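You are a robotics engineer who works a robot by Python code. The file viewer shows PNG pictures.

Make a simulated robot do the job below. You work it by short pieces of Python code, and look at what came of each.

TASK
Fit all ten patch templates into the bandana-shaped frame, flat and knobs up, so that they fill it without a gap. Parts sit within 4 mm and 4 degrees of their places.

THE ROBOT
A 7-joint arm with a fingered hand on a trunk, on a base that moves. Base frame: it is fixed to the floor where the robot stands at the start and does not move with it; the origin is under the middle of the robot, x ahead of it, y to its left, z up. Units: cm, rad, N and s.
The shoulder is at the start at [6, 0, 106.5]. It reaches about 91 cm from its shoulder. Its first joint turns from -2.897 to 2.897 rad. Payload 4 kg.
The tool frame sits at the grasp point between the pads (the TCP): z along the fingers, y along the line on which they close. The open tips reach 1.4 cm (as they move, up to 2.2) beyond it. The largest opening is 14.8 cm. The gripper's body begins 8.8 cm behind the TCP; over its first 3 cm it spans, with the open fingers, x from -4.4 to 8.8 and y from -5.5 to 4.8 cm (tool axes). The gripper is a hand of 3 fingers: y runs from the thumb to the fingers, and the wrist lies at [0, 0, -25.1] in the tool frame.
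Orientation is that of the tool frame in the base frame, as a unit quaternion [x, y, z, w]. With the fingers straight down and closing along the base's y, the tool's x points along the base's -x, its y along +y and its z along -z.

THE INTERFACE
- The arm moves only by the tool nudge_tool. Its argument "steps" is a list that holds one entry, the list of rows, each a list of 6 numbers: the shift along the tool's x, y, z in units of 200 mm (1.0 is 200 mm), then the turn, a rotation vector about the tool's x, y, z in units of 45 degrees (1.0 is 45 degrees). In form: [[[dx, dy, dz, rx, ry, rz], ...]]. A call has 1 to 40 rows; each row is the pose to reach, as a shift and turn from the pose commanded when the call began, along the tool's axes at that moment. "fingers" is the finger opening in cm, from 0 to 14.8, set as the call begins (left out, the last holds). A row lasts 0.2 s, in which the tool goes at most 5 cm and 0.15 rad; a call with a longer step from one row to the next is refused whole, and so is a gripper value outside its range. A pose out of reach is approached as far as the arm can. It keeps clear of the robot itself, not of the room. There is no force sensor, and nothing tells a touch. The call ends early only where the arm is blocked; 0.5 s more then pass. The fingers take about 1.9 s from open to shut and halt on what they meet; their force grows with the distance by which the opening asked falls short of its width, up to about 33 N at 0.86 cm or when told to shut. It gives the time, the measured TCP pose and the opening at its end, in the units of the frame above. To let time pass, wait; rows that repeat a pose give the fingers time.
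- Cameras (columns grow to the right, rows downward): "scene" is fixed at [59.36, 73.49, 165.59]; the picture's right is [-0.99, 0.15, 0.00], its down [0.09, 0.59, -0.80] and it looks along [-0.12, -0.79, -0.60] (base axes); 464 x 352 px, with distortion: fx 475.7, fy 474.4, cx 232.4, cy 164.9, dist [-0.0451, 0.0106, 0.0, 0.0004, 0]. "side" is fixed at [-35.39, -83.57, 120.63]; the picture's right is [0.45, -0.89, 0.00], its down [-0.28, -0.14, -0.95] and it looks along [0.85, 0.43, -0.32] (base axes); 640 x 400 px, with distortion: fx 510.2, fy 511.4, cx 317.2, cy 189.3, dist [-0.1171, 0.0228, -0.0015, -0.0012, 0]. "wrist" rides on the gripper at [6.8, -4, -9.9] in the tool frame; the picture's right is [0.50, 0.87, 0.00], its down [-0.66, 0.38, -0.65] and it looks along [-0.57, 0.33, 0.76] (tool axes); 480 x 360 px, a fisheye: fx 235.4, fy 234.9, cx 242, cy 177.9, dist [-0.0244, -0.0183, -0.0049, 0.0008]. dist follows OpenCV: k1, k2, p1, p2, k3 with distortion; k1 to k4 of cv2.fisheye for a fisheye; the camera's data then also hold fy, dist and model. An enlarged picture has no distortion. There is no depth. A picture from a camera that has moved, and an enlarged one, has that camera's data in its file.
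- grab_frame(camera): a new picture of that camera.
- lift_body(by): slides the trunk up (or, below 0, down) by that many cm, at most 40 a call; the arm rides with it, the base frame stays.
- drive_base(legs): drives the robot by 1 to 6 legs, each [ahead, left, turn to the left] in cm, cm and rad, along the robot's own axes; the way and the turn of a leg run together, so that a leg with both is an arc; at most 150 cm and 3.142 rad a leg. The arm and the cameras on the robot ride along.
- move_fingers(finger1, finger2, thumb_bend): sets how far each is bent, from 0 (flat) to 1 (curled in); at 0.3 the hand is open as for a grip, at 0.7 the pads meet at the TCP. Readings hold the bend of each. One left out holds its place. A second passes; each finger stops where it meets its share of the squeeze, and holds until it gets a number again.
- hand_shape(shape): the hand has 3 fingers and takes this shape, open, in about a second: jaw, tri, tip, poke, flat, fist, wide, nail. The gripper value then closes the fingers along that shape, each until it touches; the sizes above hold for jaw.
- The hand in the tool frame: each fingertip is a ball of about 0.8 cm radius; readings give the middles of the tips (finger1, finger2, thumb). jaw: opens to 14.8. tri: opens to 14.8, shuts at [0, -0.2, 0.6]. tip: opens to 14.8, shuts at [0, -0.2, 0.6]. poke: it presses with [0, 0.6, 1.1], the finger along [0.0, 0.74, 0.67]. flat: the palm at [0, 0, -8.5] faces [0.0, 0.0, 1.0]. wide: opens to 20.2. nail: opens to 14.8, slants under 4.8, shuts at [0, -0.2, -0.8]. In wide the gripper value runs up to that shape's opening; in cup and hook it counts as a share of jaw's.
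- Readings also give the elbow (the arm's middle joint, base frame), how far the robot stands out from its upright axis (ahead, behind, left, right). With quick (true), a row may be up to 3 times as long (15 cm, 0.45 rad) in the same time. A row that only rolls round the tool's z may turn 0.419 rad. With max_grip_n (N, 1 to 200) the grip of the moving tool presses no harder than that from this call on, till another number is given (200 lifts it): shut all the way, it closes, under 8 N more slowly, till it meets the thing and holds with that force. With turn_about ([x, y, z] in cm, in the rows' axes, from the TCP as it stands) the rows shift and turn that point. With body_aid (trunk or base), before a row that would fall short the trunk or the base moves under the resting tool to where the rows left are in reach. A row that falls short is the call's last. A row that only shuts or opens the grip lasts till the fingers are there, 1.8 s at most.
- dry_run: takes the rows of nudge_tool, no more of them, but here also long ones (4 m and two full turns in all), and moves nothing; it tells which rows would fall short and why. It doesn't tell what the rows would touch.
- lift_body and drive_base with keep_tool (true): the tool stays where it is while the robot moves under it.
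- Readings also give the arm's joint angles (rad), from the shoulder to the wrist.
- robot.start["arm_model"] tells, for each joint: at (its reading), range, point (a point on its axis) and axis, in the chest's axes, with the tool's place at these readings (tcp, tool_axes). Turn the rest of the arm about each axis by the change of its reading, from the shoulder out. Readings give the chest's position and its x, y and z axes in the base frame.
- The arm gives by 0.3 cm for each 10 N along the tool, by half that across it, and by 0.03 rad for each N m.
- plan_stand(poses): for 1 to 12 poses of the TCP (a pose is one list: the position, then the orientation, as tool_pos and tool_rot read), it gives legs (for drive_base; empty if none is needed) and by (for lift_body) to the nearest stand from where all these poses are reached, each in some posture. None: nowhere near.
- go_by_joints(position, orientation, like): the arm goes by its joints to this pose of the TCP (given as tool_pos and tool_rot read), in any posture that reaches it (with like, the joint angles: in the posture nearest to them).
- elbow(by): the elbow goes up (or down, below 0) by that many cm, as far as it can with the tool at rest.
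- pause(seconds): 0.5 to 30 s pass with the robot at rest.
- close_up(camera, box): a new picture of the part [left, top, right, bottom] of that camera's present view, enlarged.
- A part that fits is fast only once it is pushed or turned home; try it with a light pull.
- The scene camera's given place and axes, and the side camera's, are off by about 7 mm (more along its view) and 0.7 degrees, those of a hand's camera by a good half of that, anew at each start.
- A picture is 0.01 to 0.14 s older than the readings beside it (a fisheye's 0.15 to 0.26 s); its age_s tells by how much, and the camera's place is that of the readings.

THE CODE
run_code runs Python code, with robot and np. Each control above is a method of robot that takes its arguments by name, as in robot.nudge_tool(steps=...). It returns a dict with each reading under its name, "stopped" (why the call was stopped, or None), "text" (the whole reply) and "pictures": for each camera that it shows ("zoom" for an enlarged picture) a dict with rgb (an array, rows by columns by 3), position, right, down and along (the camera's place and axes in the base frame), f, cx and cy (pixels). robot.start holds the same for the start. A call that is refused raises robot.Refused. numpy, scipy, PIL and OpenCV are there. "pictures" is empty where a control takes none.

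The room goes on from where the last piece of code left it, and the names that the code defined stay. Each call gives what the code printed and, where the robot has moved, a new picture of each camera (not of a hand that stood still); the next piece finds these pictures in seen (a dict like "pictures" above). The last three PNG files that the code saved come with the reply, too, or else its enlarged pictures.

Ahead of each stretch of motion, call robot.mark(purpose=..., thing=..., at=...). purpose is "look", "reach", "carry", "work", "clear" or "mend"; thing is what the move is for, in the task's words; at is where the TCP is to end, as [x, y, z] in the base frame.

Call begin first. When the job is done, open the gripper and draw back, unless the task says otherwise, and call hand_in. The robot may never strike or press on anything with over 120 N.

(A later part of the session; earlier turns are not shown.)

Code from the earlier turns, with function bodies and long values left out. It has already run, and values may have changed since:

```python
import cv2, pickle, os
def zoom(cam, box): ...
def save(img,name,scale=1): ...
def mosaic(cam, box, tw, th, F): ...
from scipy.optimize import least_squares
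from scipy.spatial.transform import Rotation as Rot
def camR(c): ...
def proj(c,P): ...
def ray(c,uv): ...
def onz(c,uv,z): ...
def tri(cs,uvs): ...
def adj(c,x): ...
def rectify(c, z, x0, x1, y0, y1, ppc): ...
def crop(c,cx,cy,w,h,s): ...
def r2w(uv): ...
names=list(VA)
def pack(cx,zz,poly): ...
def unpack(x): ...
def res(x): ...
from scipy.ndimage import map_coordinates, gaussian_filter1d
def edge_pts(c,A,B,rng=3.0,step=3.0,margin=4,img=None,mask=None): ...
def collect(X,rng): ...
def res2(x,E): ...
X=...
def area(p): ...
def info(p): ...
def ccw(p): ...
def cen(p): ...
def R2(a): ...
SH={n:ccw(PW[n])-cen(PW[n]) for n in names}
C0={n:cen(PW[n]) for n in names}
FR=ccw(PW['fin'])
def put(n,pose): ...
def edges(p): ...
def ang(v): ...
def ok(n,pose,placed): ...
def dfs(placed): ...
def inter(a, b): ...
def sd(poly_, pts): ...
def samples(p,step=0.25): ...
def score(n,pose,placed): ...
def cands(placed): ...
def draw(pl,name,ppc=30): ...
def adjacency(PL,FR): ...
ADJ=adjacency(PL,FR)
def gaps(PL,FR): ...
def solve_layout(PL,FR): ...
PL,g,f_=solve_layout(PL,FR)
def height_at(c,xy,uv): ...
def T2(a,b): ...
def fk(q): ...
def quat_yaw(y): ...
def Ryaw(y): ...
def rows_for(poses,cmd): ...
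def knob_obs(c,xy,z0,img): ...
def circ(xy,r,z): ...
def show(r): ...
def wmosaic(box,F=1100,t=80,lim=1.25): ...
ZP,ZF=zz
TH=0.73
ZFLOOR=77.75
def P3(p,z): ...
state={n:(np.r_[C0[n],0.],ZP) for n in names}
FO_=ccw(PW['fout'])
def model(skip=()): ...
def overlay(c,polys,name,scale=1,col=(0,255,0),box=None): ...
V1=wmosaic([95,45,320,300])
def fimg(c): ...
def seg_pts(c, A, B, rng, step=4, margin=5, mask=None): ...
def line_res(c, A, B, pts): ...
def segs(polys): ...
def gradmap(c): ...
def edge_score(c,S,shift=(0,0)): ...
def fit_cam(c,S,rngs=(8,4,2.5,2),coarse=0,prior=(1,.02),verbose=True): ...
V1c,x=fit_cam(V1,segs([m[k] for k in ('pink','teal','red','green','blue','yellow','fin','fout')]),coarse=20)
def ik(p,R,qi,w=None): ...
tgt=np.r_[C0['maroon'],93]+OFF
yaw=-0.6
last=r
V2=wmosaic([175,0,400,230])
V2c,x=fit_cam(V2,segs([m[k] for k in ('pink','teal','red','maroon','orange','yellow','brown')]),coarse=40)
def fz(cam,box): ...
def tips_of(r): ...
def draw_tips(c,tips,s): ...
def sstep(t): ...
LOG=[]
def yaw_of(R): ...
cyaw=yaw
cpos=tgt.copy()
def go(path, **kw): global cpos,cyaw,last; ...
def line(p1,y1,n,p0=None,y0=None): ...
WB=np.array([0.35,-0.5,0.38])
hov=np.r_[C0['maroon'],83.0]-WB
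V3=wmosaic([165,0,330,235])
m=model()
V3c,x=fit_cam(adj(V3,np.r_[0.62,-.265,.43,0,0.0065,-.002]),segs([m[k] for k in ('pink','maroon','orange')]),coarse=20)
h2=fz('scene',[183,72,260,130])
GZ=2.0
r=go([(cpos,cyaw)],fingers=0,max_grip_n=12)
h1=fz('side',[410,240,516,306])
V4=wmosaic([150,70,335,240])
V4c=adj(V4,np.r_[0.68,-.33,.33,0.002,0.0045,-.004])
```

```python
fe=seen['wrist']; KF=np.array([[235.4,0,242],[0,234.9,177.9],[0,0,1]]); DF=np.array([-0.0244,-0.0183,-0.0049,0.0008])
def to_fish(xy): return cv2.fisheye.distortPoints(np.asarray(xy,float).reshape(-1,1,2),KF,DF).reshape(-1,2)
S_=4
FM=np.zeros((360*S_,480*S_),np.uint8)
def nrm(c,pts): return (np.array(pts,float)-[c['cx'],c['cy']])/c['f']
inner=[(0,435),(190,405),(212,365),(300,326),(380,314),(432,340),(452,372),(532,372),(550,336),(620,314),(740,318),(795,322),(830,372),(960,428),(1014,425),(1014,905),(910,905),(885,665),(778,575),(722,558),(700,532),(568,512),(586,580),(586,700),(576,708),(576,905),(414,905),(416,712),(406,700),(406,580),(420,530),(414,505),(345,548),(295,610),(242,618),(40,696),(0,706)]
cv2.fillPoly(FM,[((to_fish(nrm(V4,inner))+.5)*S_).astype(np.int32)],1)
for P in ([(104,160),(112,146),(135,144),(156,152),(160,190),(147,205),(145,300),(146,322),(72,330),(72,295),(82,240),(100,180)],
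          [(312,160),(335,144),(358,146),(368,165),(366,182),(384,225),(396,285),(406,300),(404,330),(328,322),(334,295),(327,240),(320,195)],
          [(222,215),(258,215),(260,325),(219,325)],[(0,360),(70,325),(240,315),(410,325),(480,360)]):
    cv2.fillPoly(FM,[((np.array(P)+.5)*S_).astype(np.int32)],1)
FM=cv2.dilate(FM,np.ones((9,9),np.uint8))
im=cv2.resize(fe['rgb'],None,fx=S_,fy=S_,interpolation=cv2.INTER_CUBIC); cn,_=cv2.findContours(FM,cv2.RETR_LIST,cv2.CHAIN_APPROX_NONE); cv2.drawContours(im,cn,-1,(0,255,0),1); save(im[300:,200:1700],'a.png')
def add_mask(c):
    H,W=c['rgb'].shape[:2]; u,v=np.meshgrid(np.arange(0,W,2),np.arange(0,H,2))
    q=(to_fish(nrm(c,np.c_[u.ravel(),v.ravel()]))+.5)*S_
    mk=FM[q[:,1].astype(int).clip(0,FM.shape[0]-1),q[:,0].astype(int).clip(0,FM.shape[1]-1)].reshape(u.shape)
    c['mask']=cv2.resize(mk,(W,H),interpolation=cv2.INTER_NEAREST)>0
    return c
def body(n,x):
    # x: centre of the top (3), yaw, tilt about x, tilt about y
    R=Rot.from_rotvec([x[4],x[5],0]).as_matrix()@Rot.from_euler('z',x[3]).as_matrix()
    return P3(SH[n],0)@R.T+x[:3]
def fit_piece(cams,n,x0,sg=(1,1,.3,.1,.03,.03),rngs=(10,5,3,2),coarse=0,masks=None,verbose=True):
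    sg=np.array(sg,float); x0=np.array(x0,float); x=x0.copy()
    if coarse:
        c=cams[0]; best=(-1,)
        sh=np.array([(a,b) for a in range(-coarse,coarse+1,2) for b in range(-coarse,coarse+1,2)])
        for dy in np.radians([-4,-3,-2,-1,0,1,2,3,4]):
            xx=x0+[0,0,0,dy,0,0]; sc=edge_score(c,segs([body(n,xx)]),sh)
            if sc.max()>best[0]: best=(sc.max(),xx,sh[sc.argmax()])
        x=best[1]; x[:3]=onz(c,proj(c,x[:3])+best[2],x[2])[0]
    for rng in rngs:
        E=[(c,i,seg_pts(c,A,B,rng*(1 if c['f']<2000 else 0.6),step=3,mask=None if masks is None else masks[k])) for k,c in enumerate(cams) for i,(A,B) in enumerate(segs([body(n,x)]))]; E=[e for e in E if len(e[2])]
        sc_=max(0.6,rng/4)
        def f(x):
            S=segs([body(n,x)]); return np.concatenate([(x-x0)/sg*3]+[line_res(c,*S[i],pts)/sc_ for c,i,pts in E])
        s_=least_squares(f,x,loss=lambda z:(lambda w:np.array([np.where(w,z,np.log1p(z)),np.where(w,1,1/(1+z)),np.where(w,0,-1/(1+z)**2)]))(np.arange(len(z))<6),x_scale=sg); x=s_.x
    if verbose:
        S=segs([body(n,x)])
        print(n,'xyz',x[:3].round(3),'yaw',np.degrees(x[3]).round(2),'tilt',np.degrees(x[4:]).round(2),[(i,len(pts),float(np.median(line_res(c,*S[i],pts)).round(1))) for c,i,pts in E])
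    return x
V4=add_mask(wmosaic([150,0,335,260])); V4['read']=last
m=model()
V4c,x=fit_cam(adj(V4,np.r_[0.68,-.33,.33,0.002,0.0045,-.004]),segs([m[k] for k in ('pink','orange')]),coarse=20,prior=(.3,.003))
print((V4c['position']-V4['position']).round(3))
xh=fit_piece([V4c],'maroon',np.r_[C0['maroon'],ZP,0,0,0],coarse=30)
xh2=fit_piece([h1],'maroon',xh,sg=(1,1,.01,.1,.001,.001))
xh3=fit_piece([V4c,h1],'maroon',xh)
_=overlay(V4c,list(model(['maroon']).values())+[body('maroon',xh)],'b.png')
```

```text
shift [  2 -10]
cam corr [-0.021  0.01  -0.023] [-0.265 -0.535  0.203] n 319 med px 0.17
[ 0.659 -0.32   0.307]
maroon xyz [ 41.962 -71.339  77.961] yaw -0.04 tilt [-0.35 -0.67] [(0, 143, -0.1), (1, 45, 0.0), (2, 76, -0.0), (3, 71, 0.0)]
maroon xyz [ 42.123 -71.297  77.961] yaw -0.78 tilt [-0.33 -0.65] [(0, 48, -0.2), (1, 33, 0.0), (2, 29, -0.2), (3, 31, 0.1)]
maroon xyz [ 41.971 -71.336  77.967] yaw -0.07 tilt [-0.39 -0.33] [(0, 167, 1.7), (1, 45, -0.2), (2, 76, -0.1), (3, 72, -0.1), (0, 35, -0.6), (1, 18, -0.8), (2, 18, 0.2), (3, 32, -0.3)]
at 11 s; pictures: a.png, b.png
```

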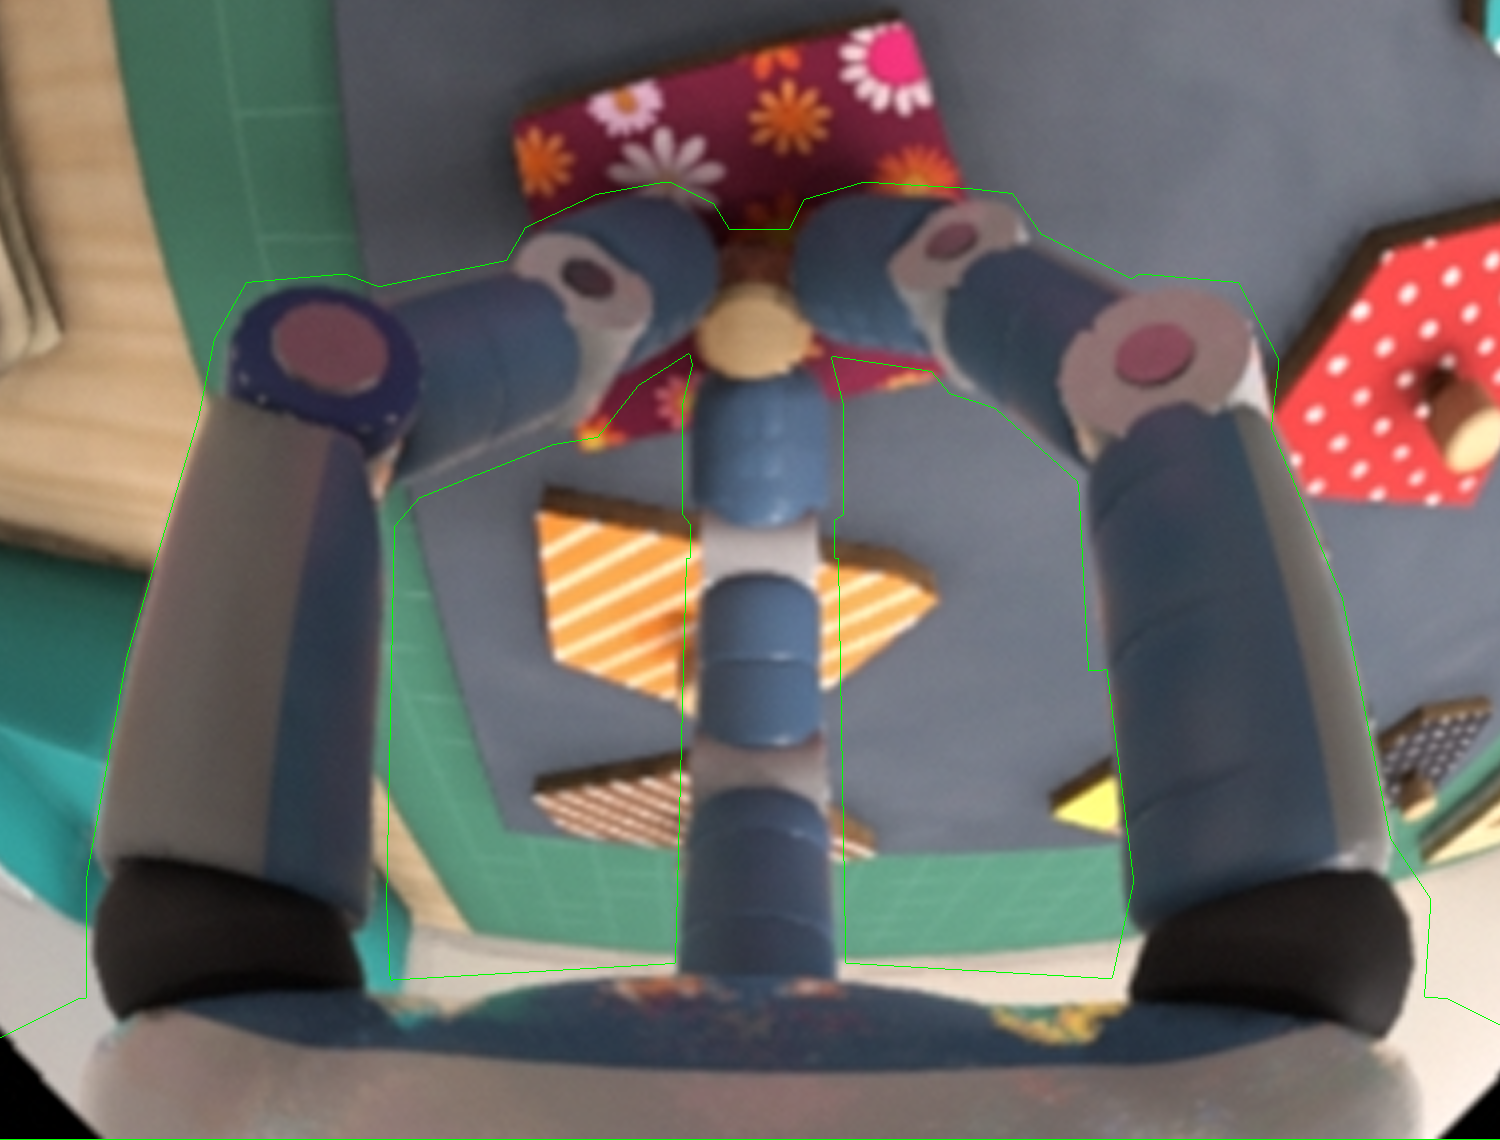

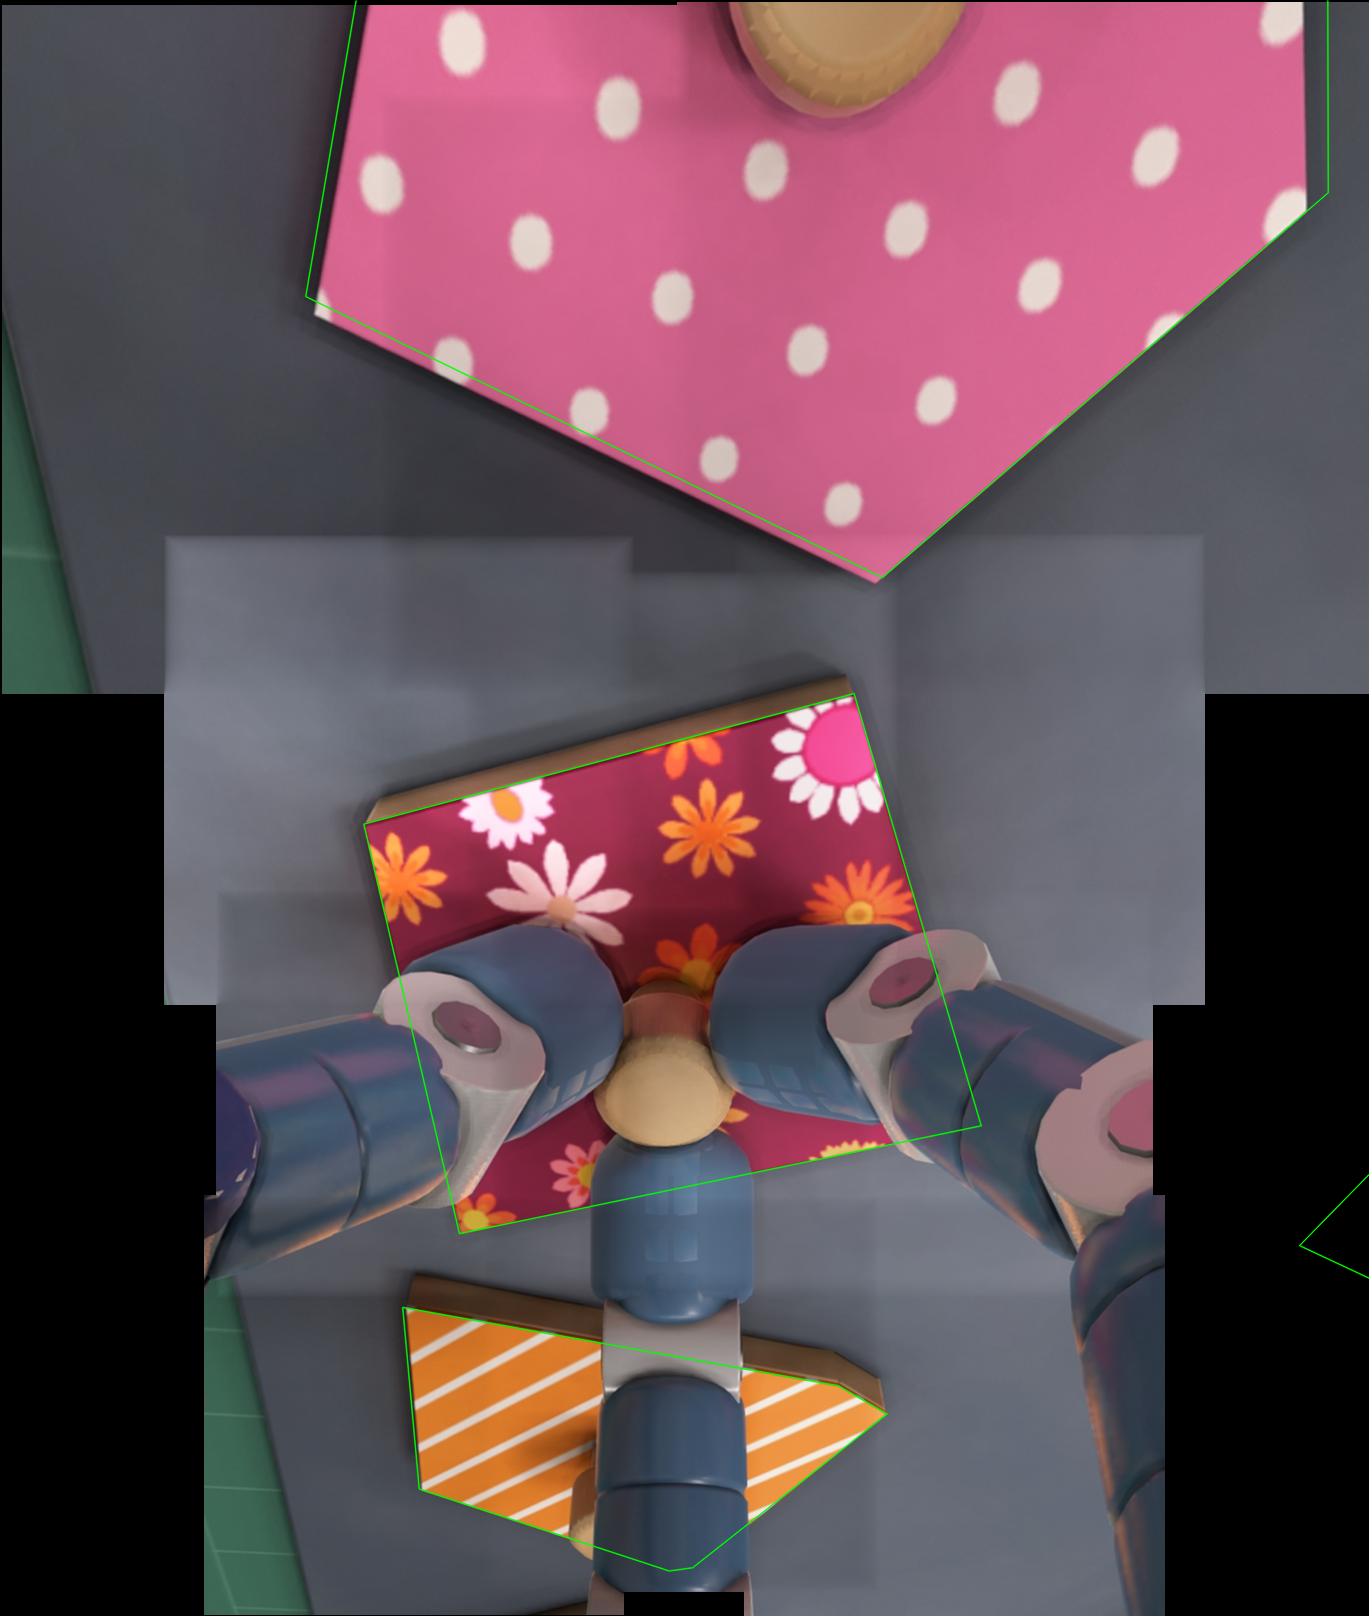

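```python
def find_edges(c,A,B,rng,step=0.08,margin=0.12,mask=None,thr=3.0):
    # edge points near the 3D segment AB; rng, step and margin in cm; gives pixel points and their px per cm
    L=np.linalg.norm(B-A)
    if L<0.3: return np.zeros((0,2)),np.zeros(0)
    t=(B-A)/L; ss=np.arange(margin,L-margin+1e-6,step); P=A+ss[:,None]*t
    R=camR(c); dep=(P-c['position'])@R[2]; P=P[dep>3]
    if len(P)<2: return np.zeros((0,2)),np.zeros(0)
    uv=proj(c,P); tt=proj(c,P+0.01*t)-uv; tt/=np.linalg.norm(tt,axis=1)[:,None]; nn=np.c_[-tt[:,1],tt[:,0]]
    w=np.cross(t,P-c['position']); w/=np.linalg.norm(w,axis=1)[:,None]
    mag=np.abs(((proj(c,P+0.01*w)-uv)*nn).sum(1))/0.01
    H,W=c['rgb'].shape[:2]; rp=np.maximum(rng*mag,1.6)
    good=(uv[:,0]>8)&(uv[:,0]<W-9)&(uv[:,1]>8)&(uv[:,1]<H-9)
    iy,ix=uv[:,1].round().astype(int).clip(0,H-1),uv[:,0].round().astype(int).clip(0,W-1)
    if 'valid' in c:
        if 'valid2' not in c: c['valid2']=cv2.erode(c['valid'].astype(np.uint8),np.ones((17,17),np.uint8))>0
        good&=c['valid2'][iy,ix]
    if 'mask' in c: good&=~c['mask'][iy,ix]
    if mask is not None: good&=~mask[iy,ix]
    if good.sum()<2: return np.zeros((0,2)),np.zeros(0)
    uv,tt,nn,mag,rp=uv[good],tt[good],nn[good],mag[good],rp[good]
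    m_=np.ceil(rp.max())+3; ds=np.arange(-m_,m_+.01,0.25); im=fimg(c); prof=0
    for o in (-1.5,0,1.5):
        Q=(uv[:,None]+ds[None,:,None]*nn[:,None]+o*tt[:,None]).astype(np.float32)
        prof=prof+cv2.remap(im,Q[...,0],Q[...,1],cv2.INTER_CUBIC,borderMode=cv2.BORDER_REPLICATE)/3
    g=np.linalg.norm(gaussian_filter1d(prof,3.5,axis=1,order=1),axis=2)*4
    pk=np.zeros_like(g); pk[:,1:-1]=g[:,1:-1]*((g[:,1:-1]>=g[:,2:])&(g[:,1:-1]>g[:,:-2])); pk*=np.abs(ds)[None]<=rp[:,None]
    j=pk.argmax(1); i=np.arange(len(j)); k=pk[i,j]>thr; i,j=i[k],j[k]
    d=0.5*(g[i,j-1]-g[i,j+1])/(g[i,j-1]-2*g[i,j]+g[i,j+1]-1e-9)
    return uv[i]+(ds[j]+0.25*d)[:,None]*nn[i],mag[i]
def seg_samples(S,step=0.15):
    P=[];T=[]
    for A,B in S:
        L=np.linalg.norm(B-A); n_=max(1,int(L/step)); P.append(A+((np.arange(n_)+.5)/n_)[:,None]*(B-A)); T.append(np.tile((B-A)/L,(n_,1)))
    return np.concatenate(P),np.concatenate(T)
def gmap2(c):
    if 'g2' not in c:
        g=cv2.GaussianBlur(fimg(c),(0,0),2.0 if c['f']<2000 else 1.0); ok_=np.ones(g.shape[:2],np.float32)
        if 'valid' in c: ok_*=cv2.erode(c['valid'].astype(np.uint8),np.ones((17,17),np.uint8))
        if 'mask' in c: ok_*=~c['mask']
        c['g2']=(cv2.Sobel(g,cv2.CV_32F,1,0)/8*ok_[...,None],cv2.Sobel(g,cv2.CV_32F,0,1)/8*ok_[...,None])
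    return c['g2']
def shift_scores(c,S,D,mask=None):
    gx,gy=gmap2(c); H,W=gx.shape[:2]; P,T=seg_samples(S); R=camR(c)
    k=((P-c['position'])@R[2])>3; P,T=P[k],T[k]; uv=proj(c,P)
    k=(uv[:,0]>0)&(uv[:,0]<W-1)&(uv[:,1]>0)&(uv[:,1]<H-1); P,T,uv=P[k],T[k],uv[k]
    if mask is not None:
        k=~mask[uv[:,1].astype(int),uv[:,0].astype(int)]; P,T,uv=P[k],T[k],uv[k]
    tt=proj(c,P+0.01*T)-uv; tt/=np.linalg.norm(tt,axis=1)[:,None]
    q=((P-c['position'])@R.T)[None]+(D@R.T)[:,None]
    u=(c['f']*q[...,0]/q[...,2]+c['cx']).round().astype(int).clip(0,W-1); v=(c['f']*q[...,1]/q[...,2]+c['cy']).round().astype(int).clip(0,H-1)
    g=np.linalg.norm(-gx[v,u]*tt[None,:,1:]+gy[v,u]*tt[None,:,:1],axis=2)
    return np.sqrt(np.minimum(g,30)).sum(1)
def grid(rx,rz,st): 
    a=np.arange(-rx,rx+1e-6,st); b=np.arange(-rz,rz+1e-6,st) if rz else [0.]
    return np.array([(i,j,k) for i in a for j in a for k in b])
def robust(npri):
    def L(z):
        w=np.arange(len(z))<npri
        return np.array([np.where(w,z,np.log1p(z)),np.where(w,1,1/(1+z)),np.where(w,0,-1/(1+z)**2)])
    return L
def fit_cam(c,S,rngs=(0.12,0.06,0.035,0.03),coarse=(0.3,0.2),prior=(.3,.003),mask=None,verbose=True):
    fimg(c); x=np.zeros(6)
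    if coarse:
        D=grid(coarse[0],coarse[1],0.05); x[:3]=-D[shift_scores(c,S,D,mask).argmax()]
    sg=np.r_[[prior[0]]*3,[prior[1]]*3]
    for rng in rngs:
        cc=adj(c,x); E=[(A,B,*find_edges(cc,A,B,rng,mask=mask)) for A,B in S]; E=[e for e in E if len(e[2])>3]
        sc_=max(0.012,rng/4)
        f=lambda x:(lambda cc:np.concatenate([3*x/sg]+[line_res(cc,*e[:3])/e[3]/sc_ for e in E]))(adj(c,x))
        s_=least_squares(f,x,loss=robust(6),x_scale=sg); x=s_.x
    if verbose: print('cam corr',x[:3].round(3),np.degrees(x[3:]).round(2),'n',len(s_.fun)-6,'med mm',(np.median(abs(s_.fun[6:]))*sc_*10).round(3),'inl',(abs(s_.fun[6:])<1.5).mean().round(2))
    return adj(c,x),x
def fit_piece(cams,n,x0,sg=(1,1,.3,.1,.03,.03),rngs=(0.12,0.06,0.035,0.03),coarse=0,masks=None,verbose=True,yaws=3):
    sg=np.array(sg,float); x0=np.array(x0,float); x=x0.copy(); masks=masks or [None]*len(cams)
    if coarse:
        D=grid(coarse,0,0.04); best=(-1,)
        for dy in np.radians(np.arange(-yaws,yaws+.1,1.0)):
            xx=x0+[0,0,0,dy,0,0]; sc=sum(shift_scores(c,segs([body(n,xx)]),D,mk) for c,mk in zip(cams,masks))
            if sc.max()>best[0]: best=(sc.max(),xx+np.r_[D[sc.argmax()],0,0,0])
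        x=best[1]
    for rng in rngs:
        E=[(c,i,*find_edges(c,A,B,rng,mask=mk)) for c,mk in zip(cams,masks) for i,(A,B) in enumerate(segs([body(n,x)]))]; E=[e for e in E if len(e[2])>3]
        sc_=max(0.012,rng/4)
        def f(x):
            S=segs([body(n,x)]); return np.concatenate([(x-x0)/sg*3]+[line_res(c,*S[i],pts)/mg/sc_ for c,i,pts,mg in E])
        s_=least_squares(f,x,loss=robust(6),x_scale=sg); x=s_.x
    if verbose:
        S=segs([body(n,x)])
        print(n,'xyz',x[:3].round(3),'yaw',np.degrees(x[3]).round(2),'tilt',np.degrees(x[4:]).round(2),' '.join('e%d:%d:%.2f'%(i,len(pts),10*np.median(line_res(c,*S[i],pts)/mg)) for c,i,pts,mg in E))
    return x
m=model()
V1c,_=fit_cam(V1c,segs([m[k] for k in ('pink','teal','red','green','blue','yellow','fin','fout')]),coarse=0,prior=(1,.02))
V2c,_=fit_cam(V2c,segs([m[k] for k in ('pink','teal','red','maroon','orange','yellow')]),coarse=0,prior=(1,.02))
V3c,_=fit_cam(V3c,segs([m[k] for k in ('pink','maroon','orange')]),coarse=0,prior=(1,.02))
V4c,x=fit_cam(adj(V4,np.r_[0.68,-.33,.33,0.002,0.0045,-.004]),segs([m[k] for k in ('pink','orange')]),prior=(.3,.003))
xh=fit_piece([V4c],'maroon',np.r_[C0['maroon'],ZP,0,0,0],coarse=0.4)
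xh2=fit_piece([h1],'maroon',np.r_[C0['maroon'],ZP,0,0,0],sg=(1,1,.01,.1,.001,.001),coarse=.4)
xh3=fit_piece([V4c,h1],'maroon',xh)
CAL=[(V1c,V1,np.array([21.0,-49.6,109.15]),0.),(V2c,V2,tgt,-0.6),(V3c,V3,hov,-0.6),(V4c,V4,cpos.copy(),-0.6)]
for c,c0,p,y in CAL:
    print('vs reading',(c['position']-c0['position']).round(3),'in tool by cmd',(Ryaw(y).T@(c['position']-p-WB)).round(3),'rot vs reading',np.degrees(Rot.from_matrix(camR(c).T@camR(c0)).as_rotvec()).round(2))
_=overlay(V4c,list(model(['maroon']).values())+[body('maroon',xh)],'b.png',0.8)
```

```text
cam corr [ 0.005 -0.016 -0.002] [0.01 0.   0.02] n 4002 med mm 0.084 inl 0.75
cam corr [-0.013  0.023 -0.   ] [-0.04 -0.03 -0.03] n 1643 med mm 0.055 inl 0.96
cam corr [-0.004  0.016 -0.004] [-0.06 -0.01  0.  ] n 673 med mm 0.026 inl 0.95
cam corr [-0.01   0.018  0.232] [-0.15  0.07  0.05] n 361 med mm 0.018 inl 1.0
maroon xyz [ 41.85  -71.325  78.135] yaw -0.17 tilt [-0.24  0.04] e0:67:0.05 e1:21:-0.01 e2:43:0.00 e3:32:0.00
maroon xyz [ 41.886 -71.332  78.135] yaw -0.57 tilt [0.   0.02] e0:66:-0.05 e1:76:0.02 e2:41:-0.07 e3:74:0.01
maroon xyz [ 41.848 -71.338  78.149] yaw -0.49 tilt [-0.14  0.18] e0:67:0.01 e1:20:-0.07 e2:43:-0.07 e3:31:0.04 e0:67:-0.00 e1:76:0.01 e2:35:-0.03 e3:74:-0.03
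vs reading [ 0.515 -0.224  0.215] in tool by cmd [ 6.595 -3.514 -9.785] rot vs reading [-0.03  0.31 -0.18]
vs reading [ 0.606 -0.242  0.432] in tool by cmd [ 6.753 -3.489 -9.902] rot vs reading [-0.02  0.34 -0.16]
vs reading [ 0.678 -0.317  0.329] in tool by cmd [  6.706  -3.572 -10.029] rot vs reading [ 0.04  0.25 -0.21]
vs reading [ 0.67  -0.312  0.562] in tool by cmd [  6.741  -3.59  -10.048] rot vs reading [-0.04  0.32 -0.18]
at 11 s; pictures: b.png
```

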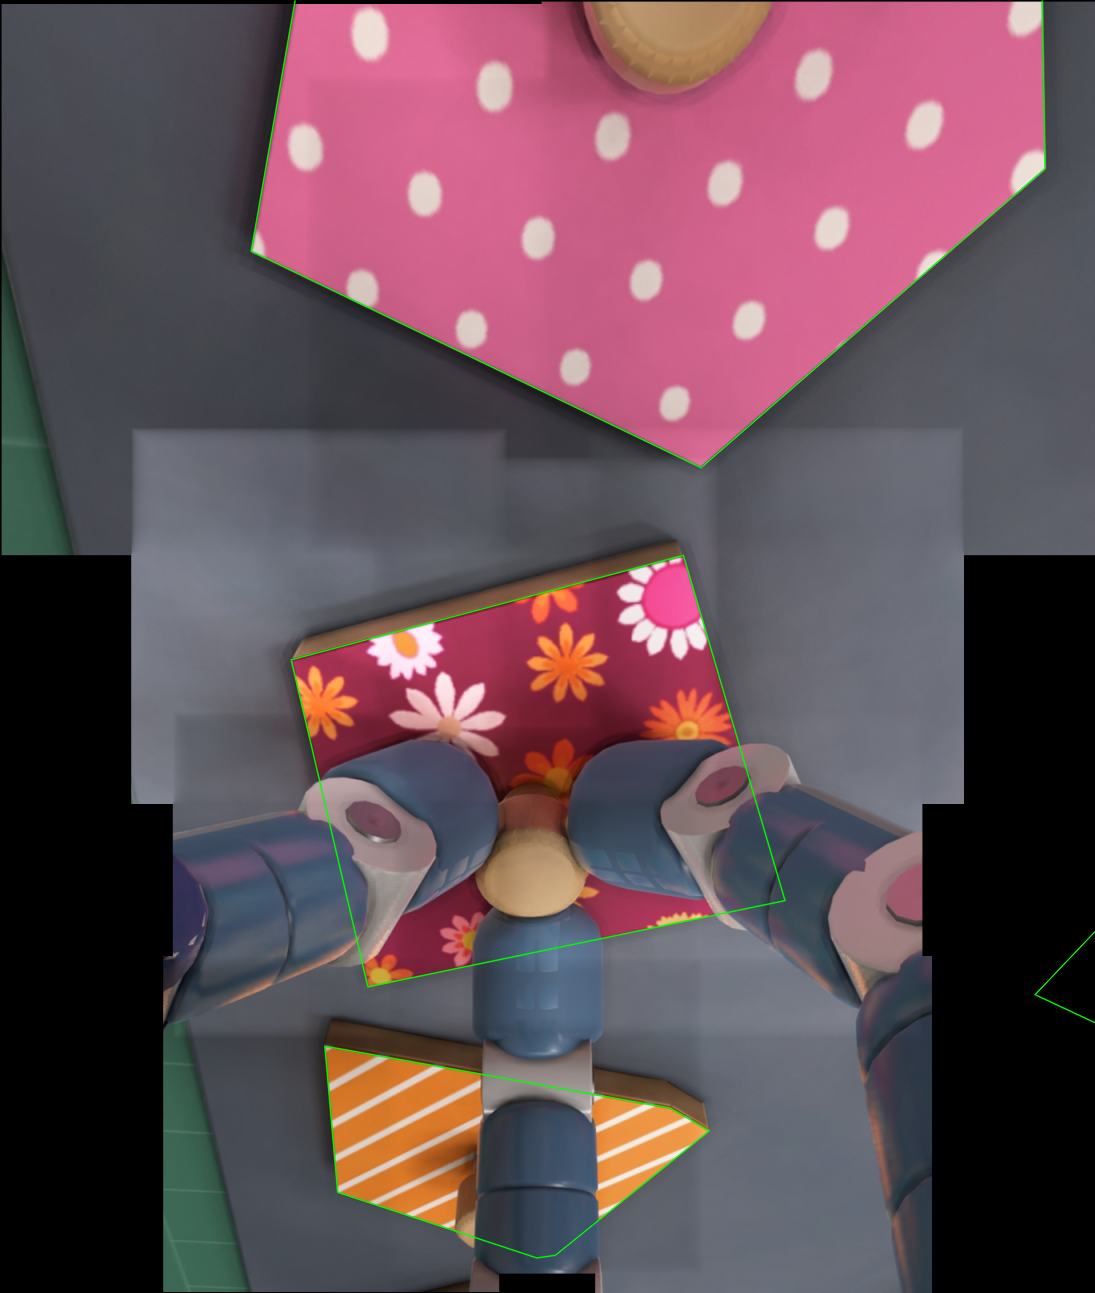

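```python
def trap(t,a=0.3):
    t=np.clip(t,0,1); v=1/(1-a)
    ramp=lambda u: v*(u/2-a/(2*np.pi)*np.sin(np.pi*u/a))
    return ramp(t) if t<a else (1-ramp(1-t) if t>1-a else v*(a/2+t-a))
def arc(p1,y1,zc,p0=None,y0=None,up=4,dn=5,t1=1.5,t2=1.5,hold=0):
    p0=cpos.copy() if p0 is None else p0; y0=cyaw if y0 is None else y0; p1=np.array(p1,float)
    for N in range(up+dn-1,41):
        path=[]
        for k in range(1,N+1):
            s=trap((k-t1)/(N-t1-t2)); p=p0+s*(p1-p0)
            p[2]=p0[2]+(zc-p0[2])*sstep(k/up)+(p1[2]-zc)*sstep((k-(N-dn))/dn)
            path.append((p,y0+s*(y1-y0)))
        P=np.array([p0]+[p for p,y in path]); Y=np.array([y0]+[y for p,y in path])
        if np.linalg.norm(np.diff(P,axis=0),axis=1).max()<4.7 and np.abs(np.diff(Y)).max()<0.145: break
    return [(p0.copy(),y0)]*hold+path
def H4(R,p): M=np.eye(4); M[:3,:3]=R; M[:3,3]=p; return M
def camH(c): return H4(camR(c).T,c['position'])
def pieceH(x): return H4(Rot.from_rotvec([x[4],x[5],0]).as_matrix()@Rot.from_euler('z',x[3]).as_matrix(),x[:3])
def piece_x(M):
    y=ang(M[:2,0]); rv=Rot.from_matrix(M[:3,:3]@Rot.from_euler('z',-y).as_matrix()).as_rotvec(); return np.r_[M[:3,3],y+rv[2],rv[:2]]
def toolH(p,y): return H4(Ryaw(y),np.array(p)+WB)
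EYE=np.linalg.inv(toolH(cpos,cyaw))@camH(V4c)
def cam_pred(c):
    M=toolH(cpos,cyaw)@EYE; o=dict(c); o['position']=M[:3,3]; o['right'],o['down'],o['along']=M[:3,:3].T; return o
def wrap(a): return (a+np.pi)%(2*np.pi)-np.pi
def edge_gap(n,pose,i,k,j,others):
    q=put(n,pose); a,b=q[i],q[(i+1)%len(q)]; o=FR if k=='fr' else put(k,others[k]); c,d=o[j],o[(j+1)%len(o)]
    u=(d-c)/np.linalg.norm(d-c); nn=np.array([u[1],-u[0]])*(-1 if k=='fr' else 1)
    return np.array([(a-c)@nn,(b-c)@nn])
placed={}
def all_gaps(n,pose,others=None):
    others=placed if others is None else others
    return {(k if k!='fr' else 'w%d'%j):edge_gap(n,pose,i,k,j,others) for n_,i,k,j in ADJ if n_==n and (k=='fr' or k in others)}
def pg(n,pose): print('  gaps mm',n,{k:(v*10).round(2).tolist() for k,v in all_gaps(n,pose).items()})
def pose_for(n,want,w_yaw=3.):
    f=lambda x:np.concatenate([all_gaps(n,x)[k]-g for k,g in want.items()]+[[w_yaw*(x[2]-PL[n][2])],1e-3*(x[:2]-PL[n][:2])])
    return least_squares(f,PL[n]).x
def tool_for(x_now,x_goal,dyaw=None):
    # the command that takes the held patch from x_now to x_goal (x, y, z, yaw)
    dy=wrap(x_goal[3]-x_now[3]) if dyaw is None else dyaw
    off=cpos+WB-x_now[:3]; off[:2]=R2(dy)@off[:2]
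    return np.array(x_goal[:3])+off-WB, cyaw+dy
def clearance(path,n,x_now):
    worst=(9,); P=[(cpos,cyaw)]+list(path)
    for (pa,ya),(pb,yb) in zip(P[:-1],P[1:]):
        for s in (.25,.5,.75,1):
            p=pa+s*(pb-pa); y=ya+s*(yb-ya); d=x_now[:3]-(cpos+WB); d[:2]=R2(y-cyaw)@d[:2]; c=p+WB+d
            q=put(n,np.r_[c[:2],x_now[3]+y-cyaw])
            for k in names:
                if k==n: continue
                v=max(sd(q,state[k][0][None,:2])[0]-0.8,c[2]-TH-(state[k][1]+2.0))
                if v<worst[0]: worst=(round(v,2),k)
    return worst
ZIN=ZFLOOR+TH
n='maroon'; xh=xh3.copy(); INH=np.linalg.inv(camH(V4c))@pieceH(xh)
pp=pose_for(n,{'w6':0.25,'w0':0.25}); pg(n,pp)
p1,y1=tool_for(xh,np.r_[pp[:2],ZF+0.8+TH,pp[2]])
path=arc(p1,y1,cpos[2]+5.5); print(len(path),clearance(path,n,xh),p1,y1)
robot.mark(purpose='carry',thing='maroon floral patch template',at=[p1[0],p1[1],p1[2]-1.7])
r=go(path)
```

```text
gaps mm maroon {'w6': [2.35, 2.65], 'w0': [2.65, 2.35]}
26 (np.float64(2.78), 'orange') [79.73093195 -8.67191418 81.76988262] 0.7685871469094266
t 16.4 rows 26 pos [79.9, -8.53, 81.78] err [0.17 0.14 0.01] rot err deg [ 0.09 -0.21  0.01] w 1.34 q [-0.047, 1.215, 0.305, 0.953, -0.339, 1.014, -2.0] trunk [-56.0, 3.0]
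at 16 s; pictures: scene, wrist, side
```

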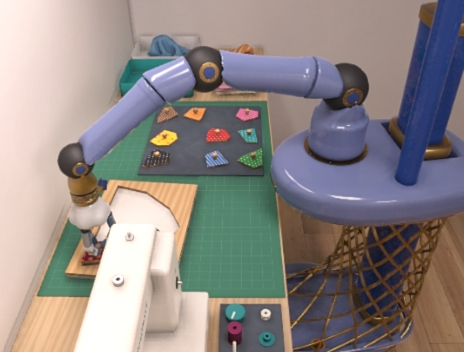

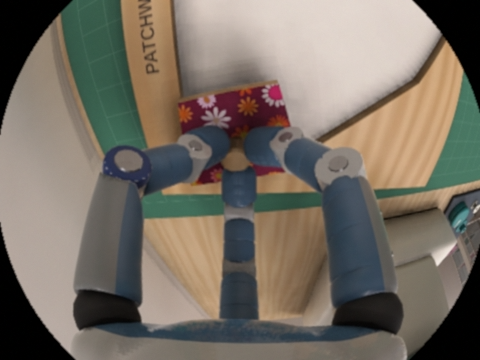

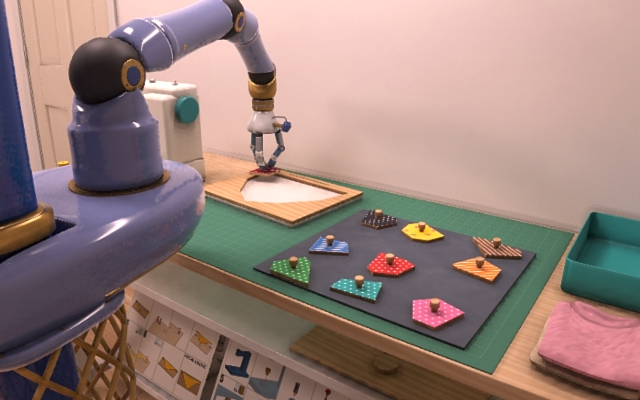

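```python
def hull_mask(c,P,grow=6):
    mk=np.zeros(c['rgb'].shape[:2],np.uint8)
    if ((P-c['position'])@camR(c)[2]).min()<1: return mk>0
    cv2.fillConvexPoly(mk,cv2.convexHull(np.clip(proj(c,P),-2e4,2e4).astype(np.int32)),1)
    return (cv2.dilate(mk,np.ones((2*grow+1,2*grow+1),np.uint8)) if grow else mk)>0
def solid(n,x): b=body(n,x); return np.r_[b,b-[0,0,TH]]
def around(cam,P,w=None):
    c0=robot.start['pictures'][cam]; cc=adj(c0,X[:6] if cam=='scene' else X[6:12]); q=(np.array(P)-cc['position'])@camR(cc).T; xy=q[:2]/q[2]; r2=xy@xy
    xy=xy*(1+c0['dist'][0]*r2+c0['dist'][1]*r2*r2); u=xy*c0['f']+[c0['cx'],c0['cy']]
    w,h=(77,58) if cam=='scene' else (106,66)
    return fz(cam,[u[0]-w/2,u[1]-h/2,u[0]+w/2,u[1]+h/2])
V=add_mask(wmosaic([105,0,440,235],lim=1.2)); V['read']=last
Vp=cam_pred(V); xp=piece_x(camH(Vp)@INH); m=model()
hm=hull_mask(Vp,solid(n,xp),25)
Vc,x=fit_cam(Vp,segs([m['fin'],m['fout']]),coarse=(0.6,0.4),mask=hm,prior=(.5,.004))
xw=fit_piece([Vc],n,piece_x(camH(Vc)@INH),coarse=0.2); print('carried rigidly',piece_x(camH(Vc)@INH).round(3)); pg(n,xw[[0,1,3]])
hs=around('side',xw[:3]); hc=around('scene',xw[:3])
xf=fit_piece([hs,hc],n,xw,rngs=(.12,.06,.05)); pg(n,xf[[0,1,3]])
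_=overlay(Vc,[m['fin'],m['fout'],body(n,xw)],'a.png',0.65)
_=overlay(hs,[m['fin'],m['fout'],body(n,xw)],'b.png',2); _=overlay(hc,[m['fin'],m['fout'],body(n,xw)],'c.png',2)
```

```text
cam corr [-0.023  0.206  0.21 ] [-0.02 -0.11  0.22] n 611 med mm 0.011 inl 0.93
maroon xyz [80.081 -9.208 80.528] yaw 75.32 tilt [-0.24  0.97] e0:67:0.00 e1:22:0.01 e2:47:0.00 e3:27:0.01
carried rigidly [ 8.0002e+01 -9.1770e+00  8.0376e+01  1.3640e+00 -4.0000e-03 -4.0000e-03]
  gaps mm maroon {'w6': [3.51, 0.95], 'w0': [2.7, -1.11]}
maroon xyz [80.135 -9.208 80.498] yaw 74.36 tilt [-0.2   0.44] e0:40:-0.11 e1:57:-0.01 e2:39:-0.06 e3:46:0.01 e0:10:-0.03 e1:37:-0.02 e2:36:0.00
  gaps mm maroon {'w6': [3.44, -0.17], 'w0': [3.39, -1.71]}
at 16 s; pictures: a.png, b.png, c.png
```

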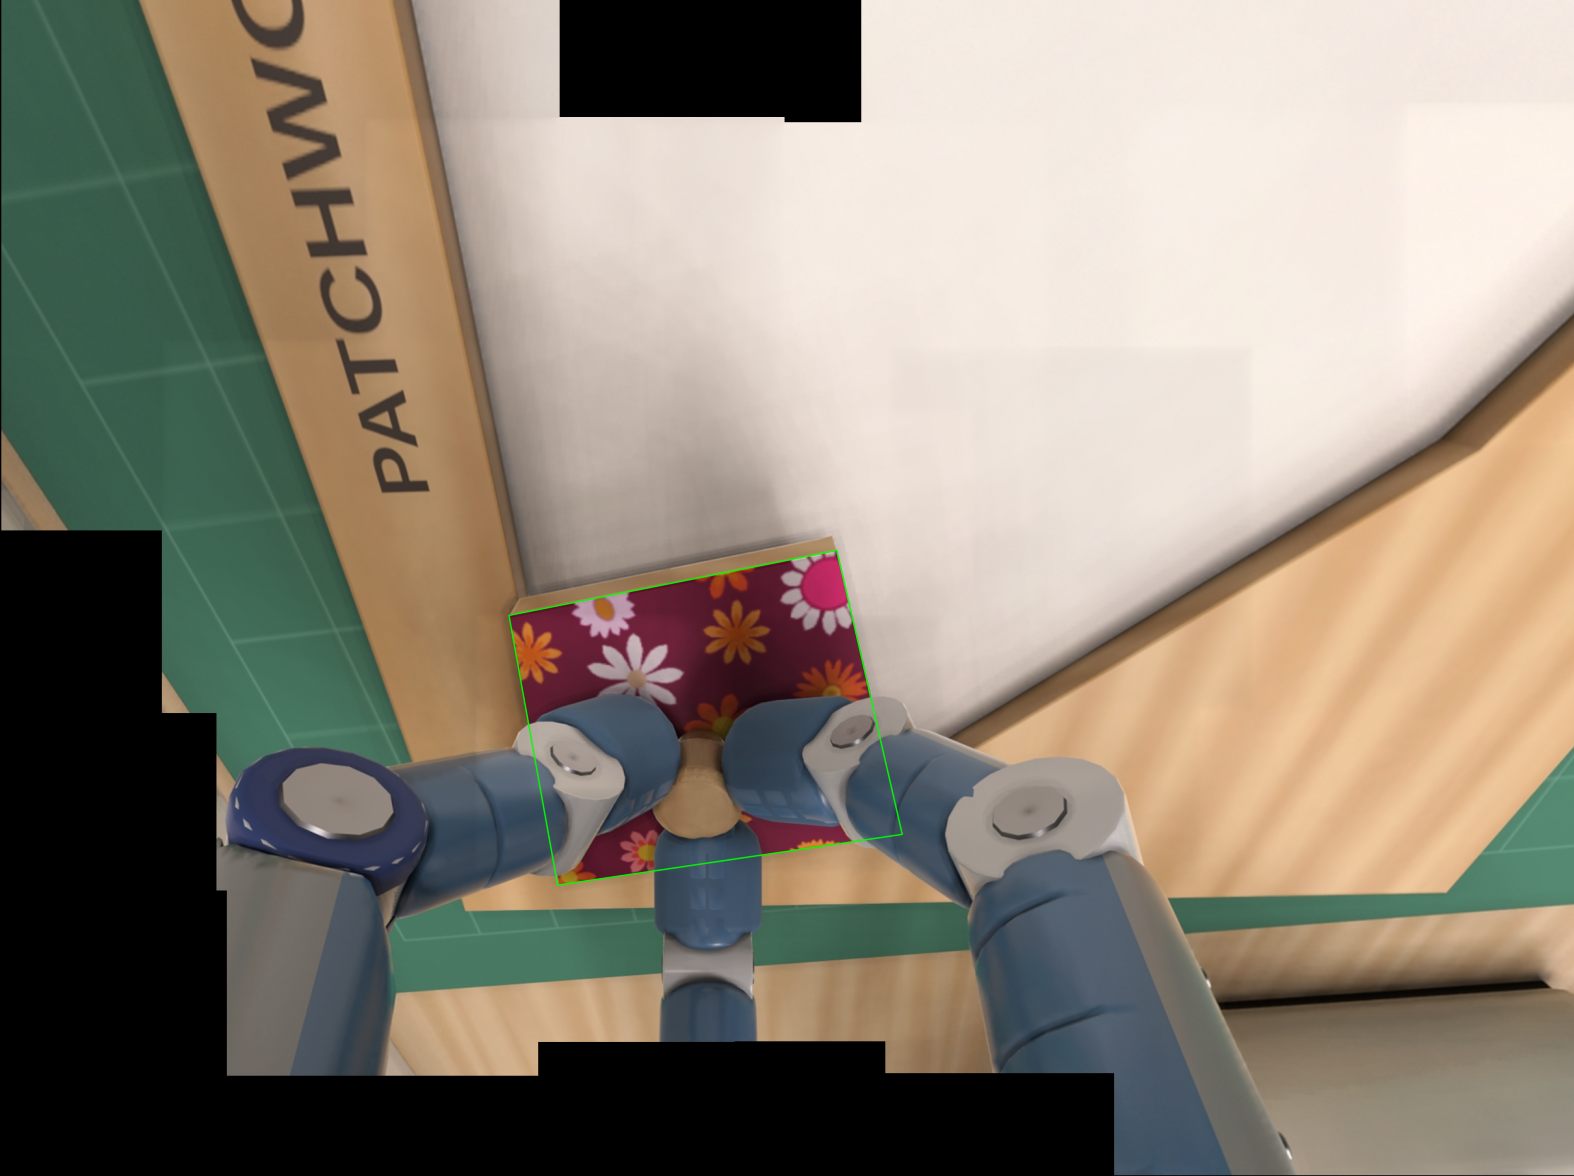

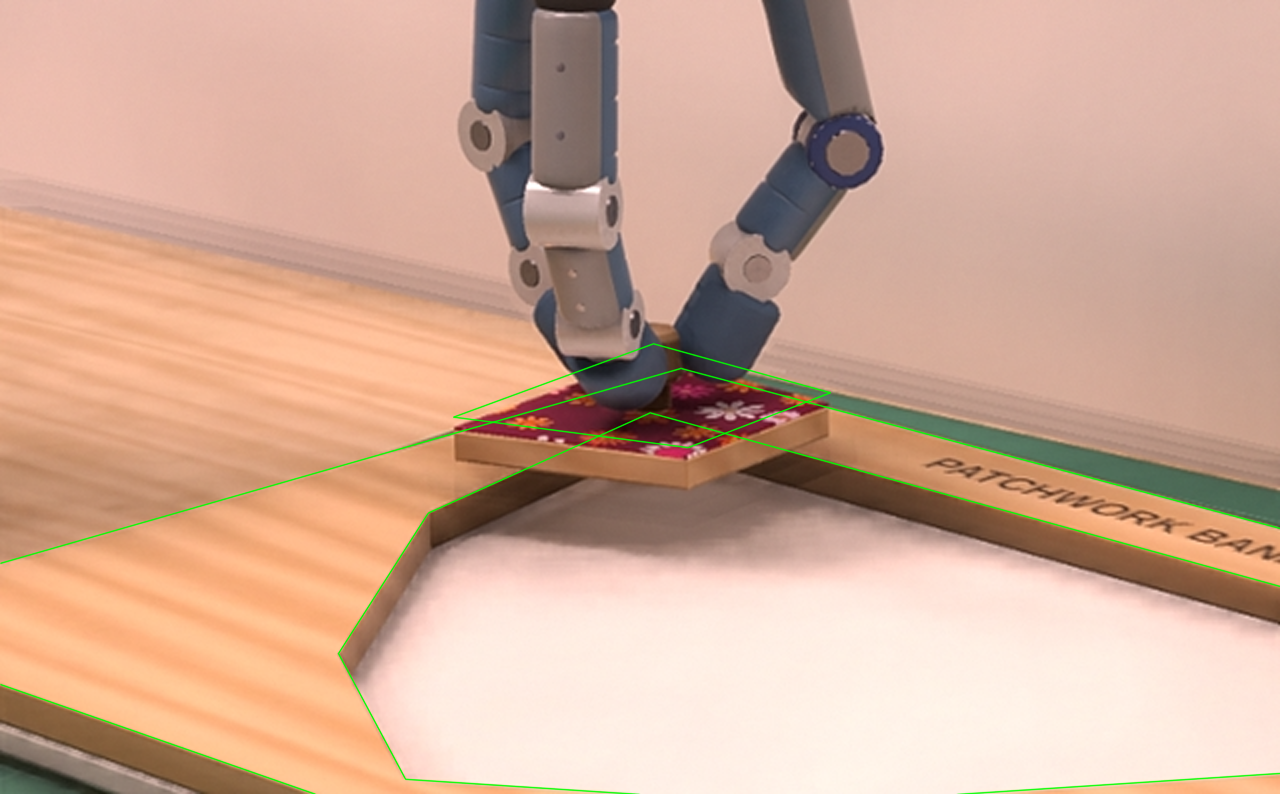

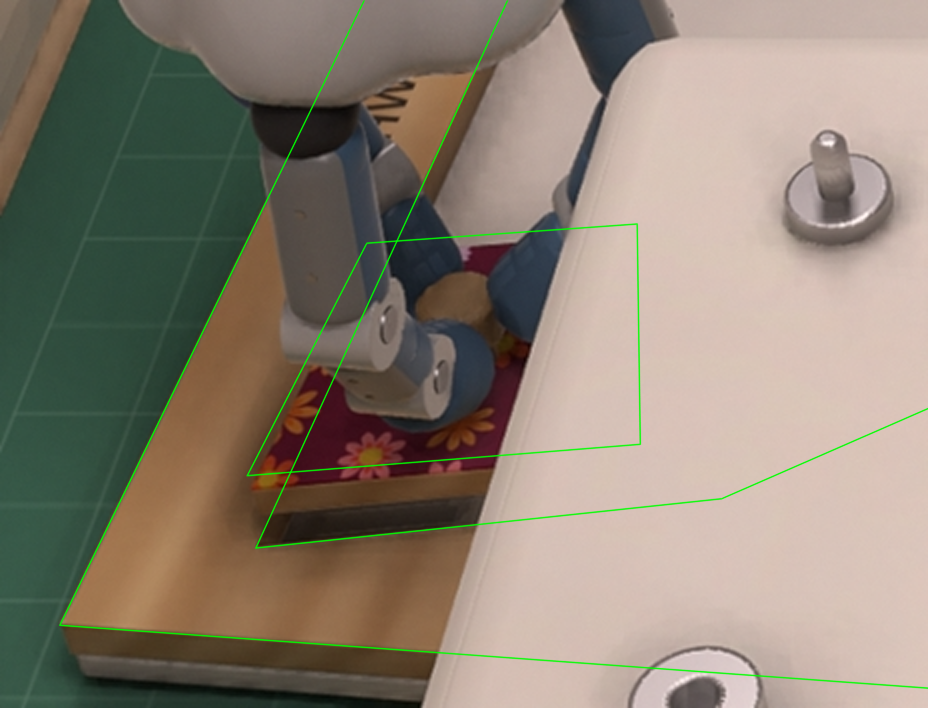

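```python
def frame_segs(c,foot=True):
    S=segs([P3(FR,ZF),P3(FO_,ZF)])
    if foot:
        for a,b in edges(FR):
            t=(b-a)/np.linalg.norm(b-a)
            if (c['position'][:2]-a)@np.array([-t[1],t[0]])>1.0: S.append((np.r_[a,ZFLOOR],np.r_[b,ZFLOOR]))
    return S
def ov(c,groups,name,scale=1,box=None):
    im=c['rgb'].copy()
    if scale!=1: im=cv2.resize(im,None,fx=scale,fy=scale,interpolation=cv2.INTER_CUBIC if scale>1 else cv2.INTER_AREA)
    for S,col in groups:
        for A,B in S:
            P=A+np.linspace(0,1,60)[:,None]*(B-A); P=P[((P-c['position'])@camR(c)[2])>2]
            if len(P)<2: continue
            q=(proj(c,P[[0,-1]])+.5)*scale-.5
            cv2.polylines(im,[np.clip(q*16,-1e7,1e7).astype(np.int32)],False,col,1,cv2.LINE_AA,4)
    if box is not None: im=im[max(0,int(box[1]*scale)):int(box[3]*scale),max(0,int(box[0]*scale)):int(box[2]*scale)]
    if name: save(im,name)
    return im
G=(0,255,0); CY=(0,255,255)
Vc,x=fit_cam(Vp,frame_segs(Vp),coarse=(0.6,0.4),mask=hm,prior=(.5,.004))
for A,B in frame_segs(Vc):
    p_,mg=find_edges(Vc,A,B,0.05,mask=hm)
    if len(p_)>3: print(A.round(1),B.round(1),len(p_),np.round(np.percentile(10*line_res(Vc,A,B,p_)/mg,[20,50,80]),2))
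xw=fit_piece([Vc],n,piece_x(camH(Vc)@INH),coarse=0.2); print('carried rigidly',piece_x(camH(Vc)@INH).round(3)); pg(n,xw[[0,1,3]])
xf=fit_piece([hs,hc],n,xw,rngs=(.12,.06,.05)); pg(n,xf[[0,1,3]])
gr=lambda c:[(frame_segs(c),G),(segs([body(n,xw)]),CY)]
_=ov(Vc,gr(Vc),'a.png',0.65); _=ov(hs,gr(hs),'b.png',2); _=ov(hc,gr(hc),'c.png',2)
```

```text
cam corr [-0.022  0.202  0.207] [-0.01 -0.11  0.22] n 845 med mm 0.013 inl 0.98
[75.3 -6.1 78.6] [ 66.1 -10.1  78.6] 110 [-0.05  0.37  0.45]
[ 66.1 -10.1  78.6] [ 60.2 -15.9  78.6] 16 [0.07 0.14 0.18]
[ 76.8 -35.8  78.6] [84.4 -6.3 78.6] 90 [-0.    0.01  0.02]
[88.1 -5.  78.6] [62.8  1.5 78.6] 208 [-0.01  0.    0.01]
[62.8  1.5 78.6] [ 54.1 -32.3  78.6] 53 [-0.02 -0.01 -0.  ]
[ 79.3 -38.8  78.6] [88.1 -5.  78.6] 137 [-0.01 -0.    0.  ]
[75.3 -6.1 77.8] [ 66.1 -10.1  77.8] 115 [-0.02  0.02  0.08]
[ 66.1 -10.1  77.8] [ 60.2 -15.9  77.8] 25 [0.11 0.14 0.16]
[ 76.8 -35.8  77.8] [84.4 -6.3 77.8] 96 [-0.01 -0.    0.01]
maroon xyz [80.082 -9.209 80.526] yaw 75.32 tilt [-0.23  0.97] e0:67:0.00 e1:22:0.01 e2:47:0.00 e3:27:0.01
carried rigidly [ 8.0004e+01 -9.1780e+00  8.0374e+01  1.3640e+00 -4.0000e-03 -4.0000e-03]
  gaps mm maroon {'w6': [3.49, 0.93], 'w0': [2.71, -1.1]}
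maroon xyz [80.136 -9.21  80.496] yaw 74.35 tilt [-0.22  0.46] e0:39:-0.11 e1:58:-0.01 e2:41:-0.10 e3:45:0.01 e0:10:-0.04 e1:37:-0.02 e2:36:-0.00
  gaps mm maroon {'w6': [3.43, -0.18], 'w0': [3.41, -1.71]}
at 16 s; pictures: a.png, b.png, c.png
```

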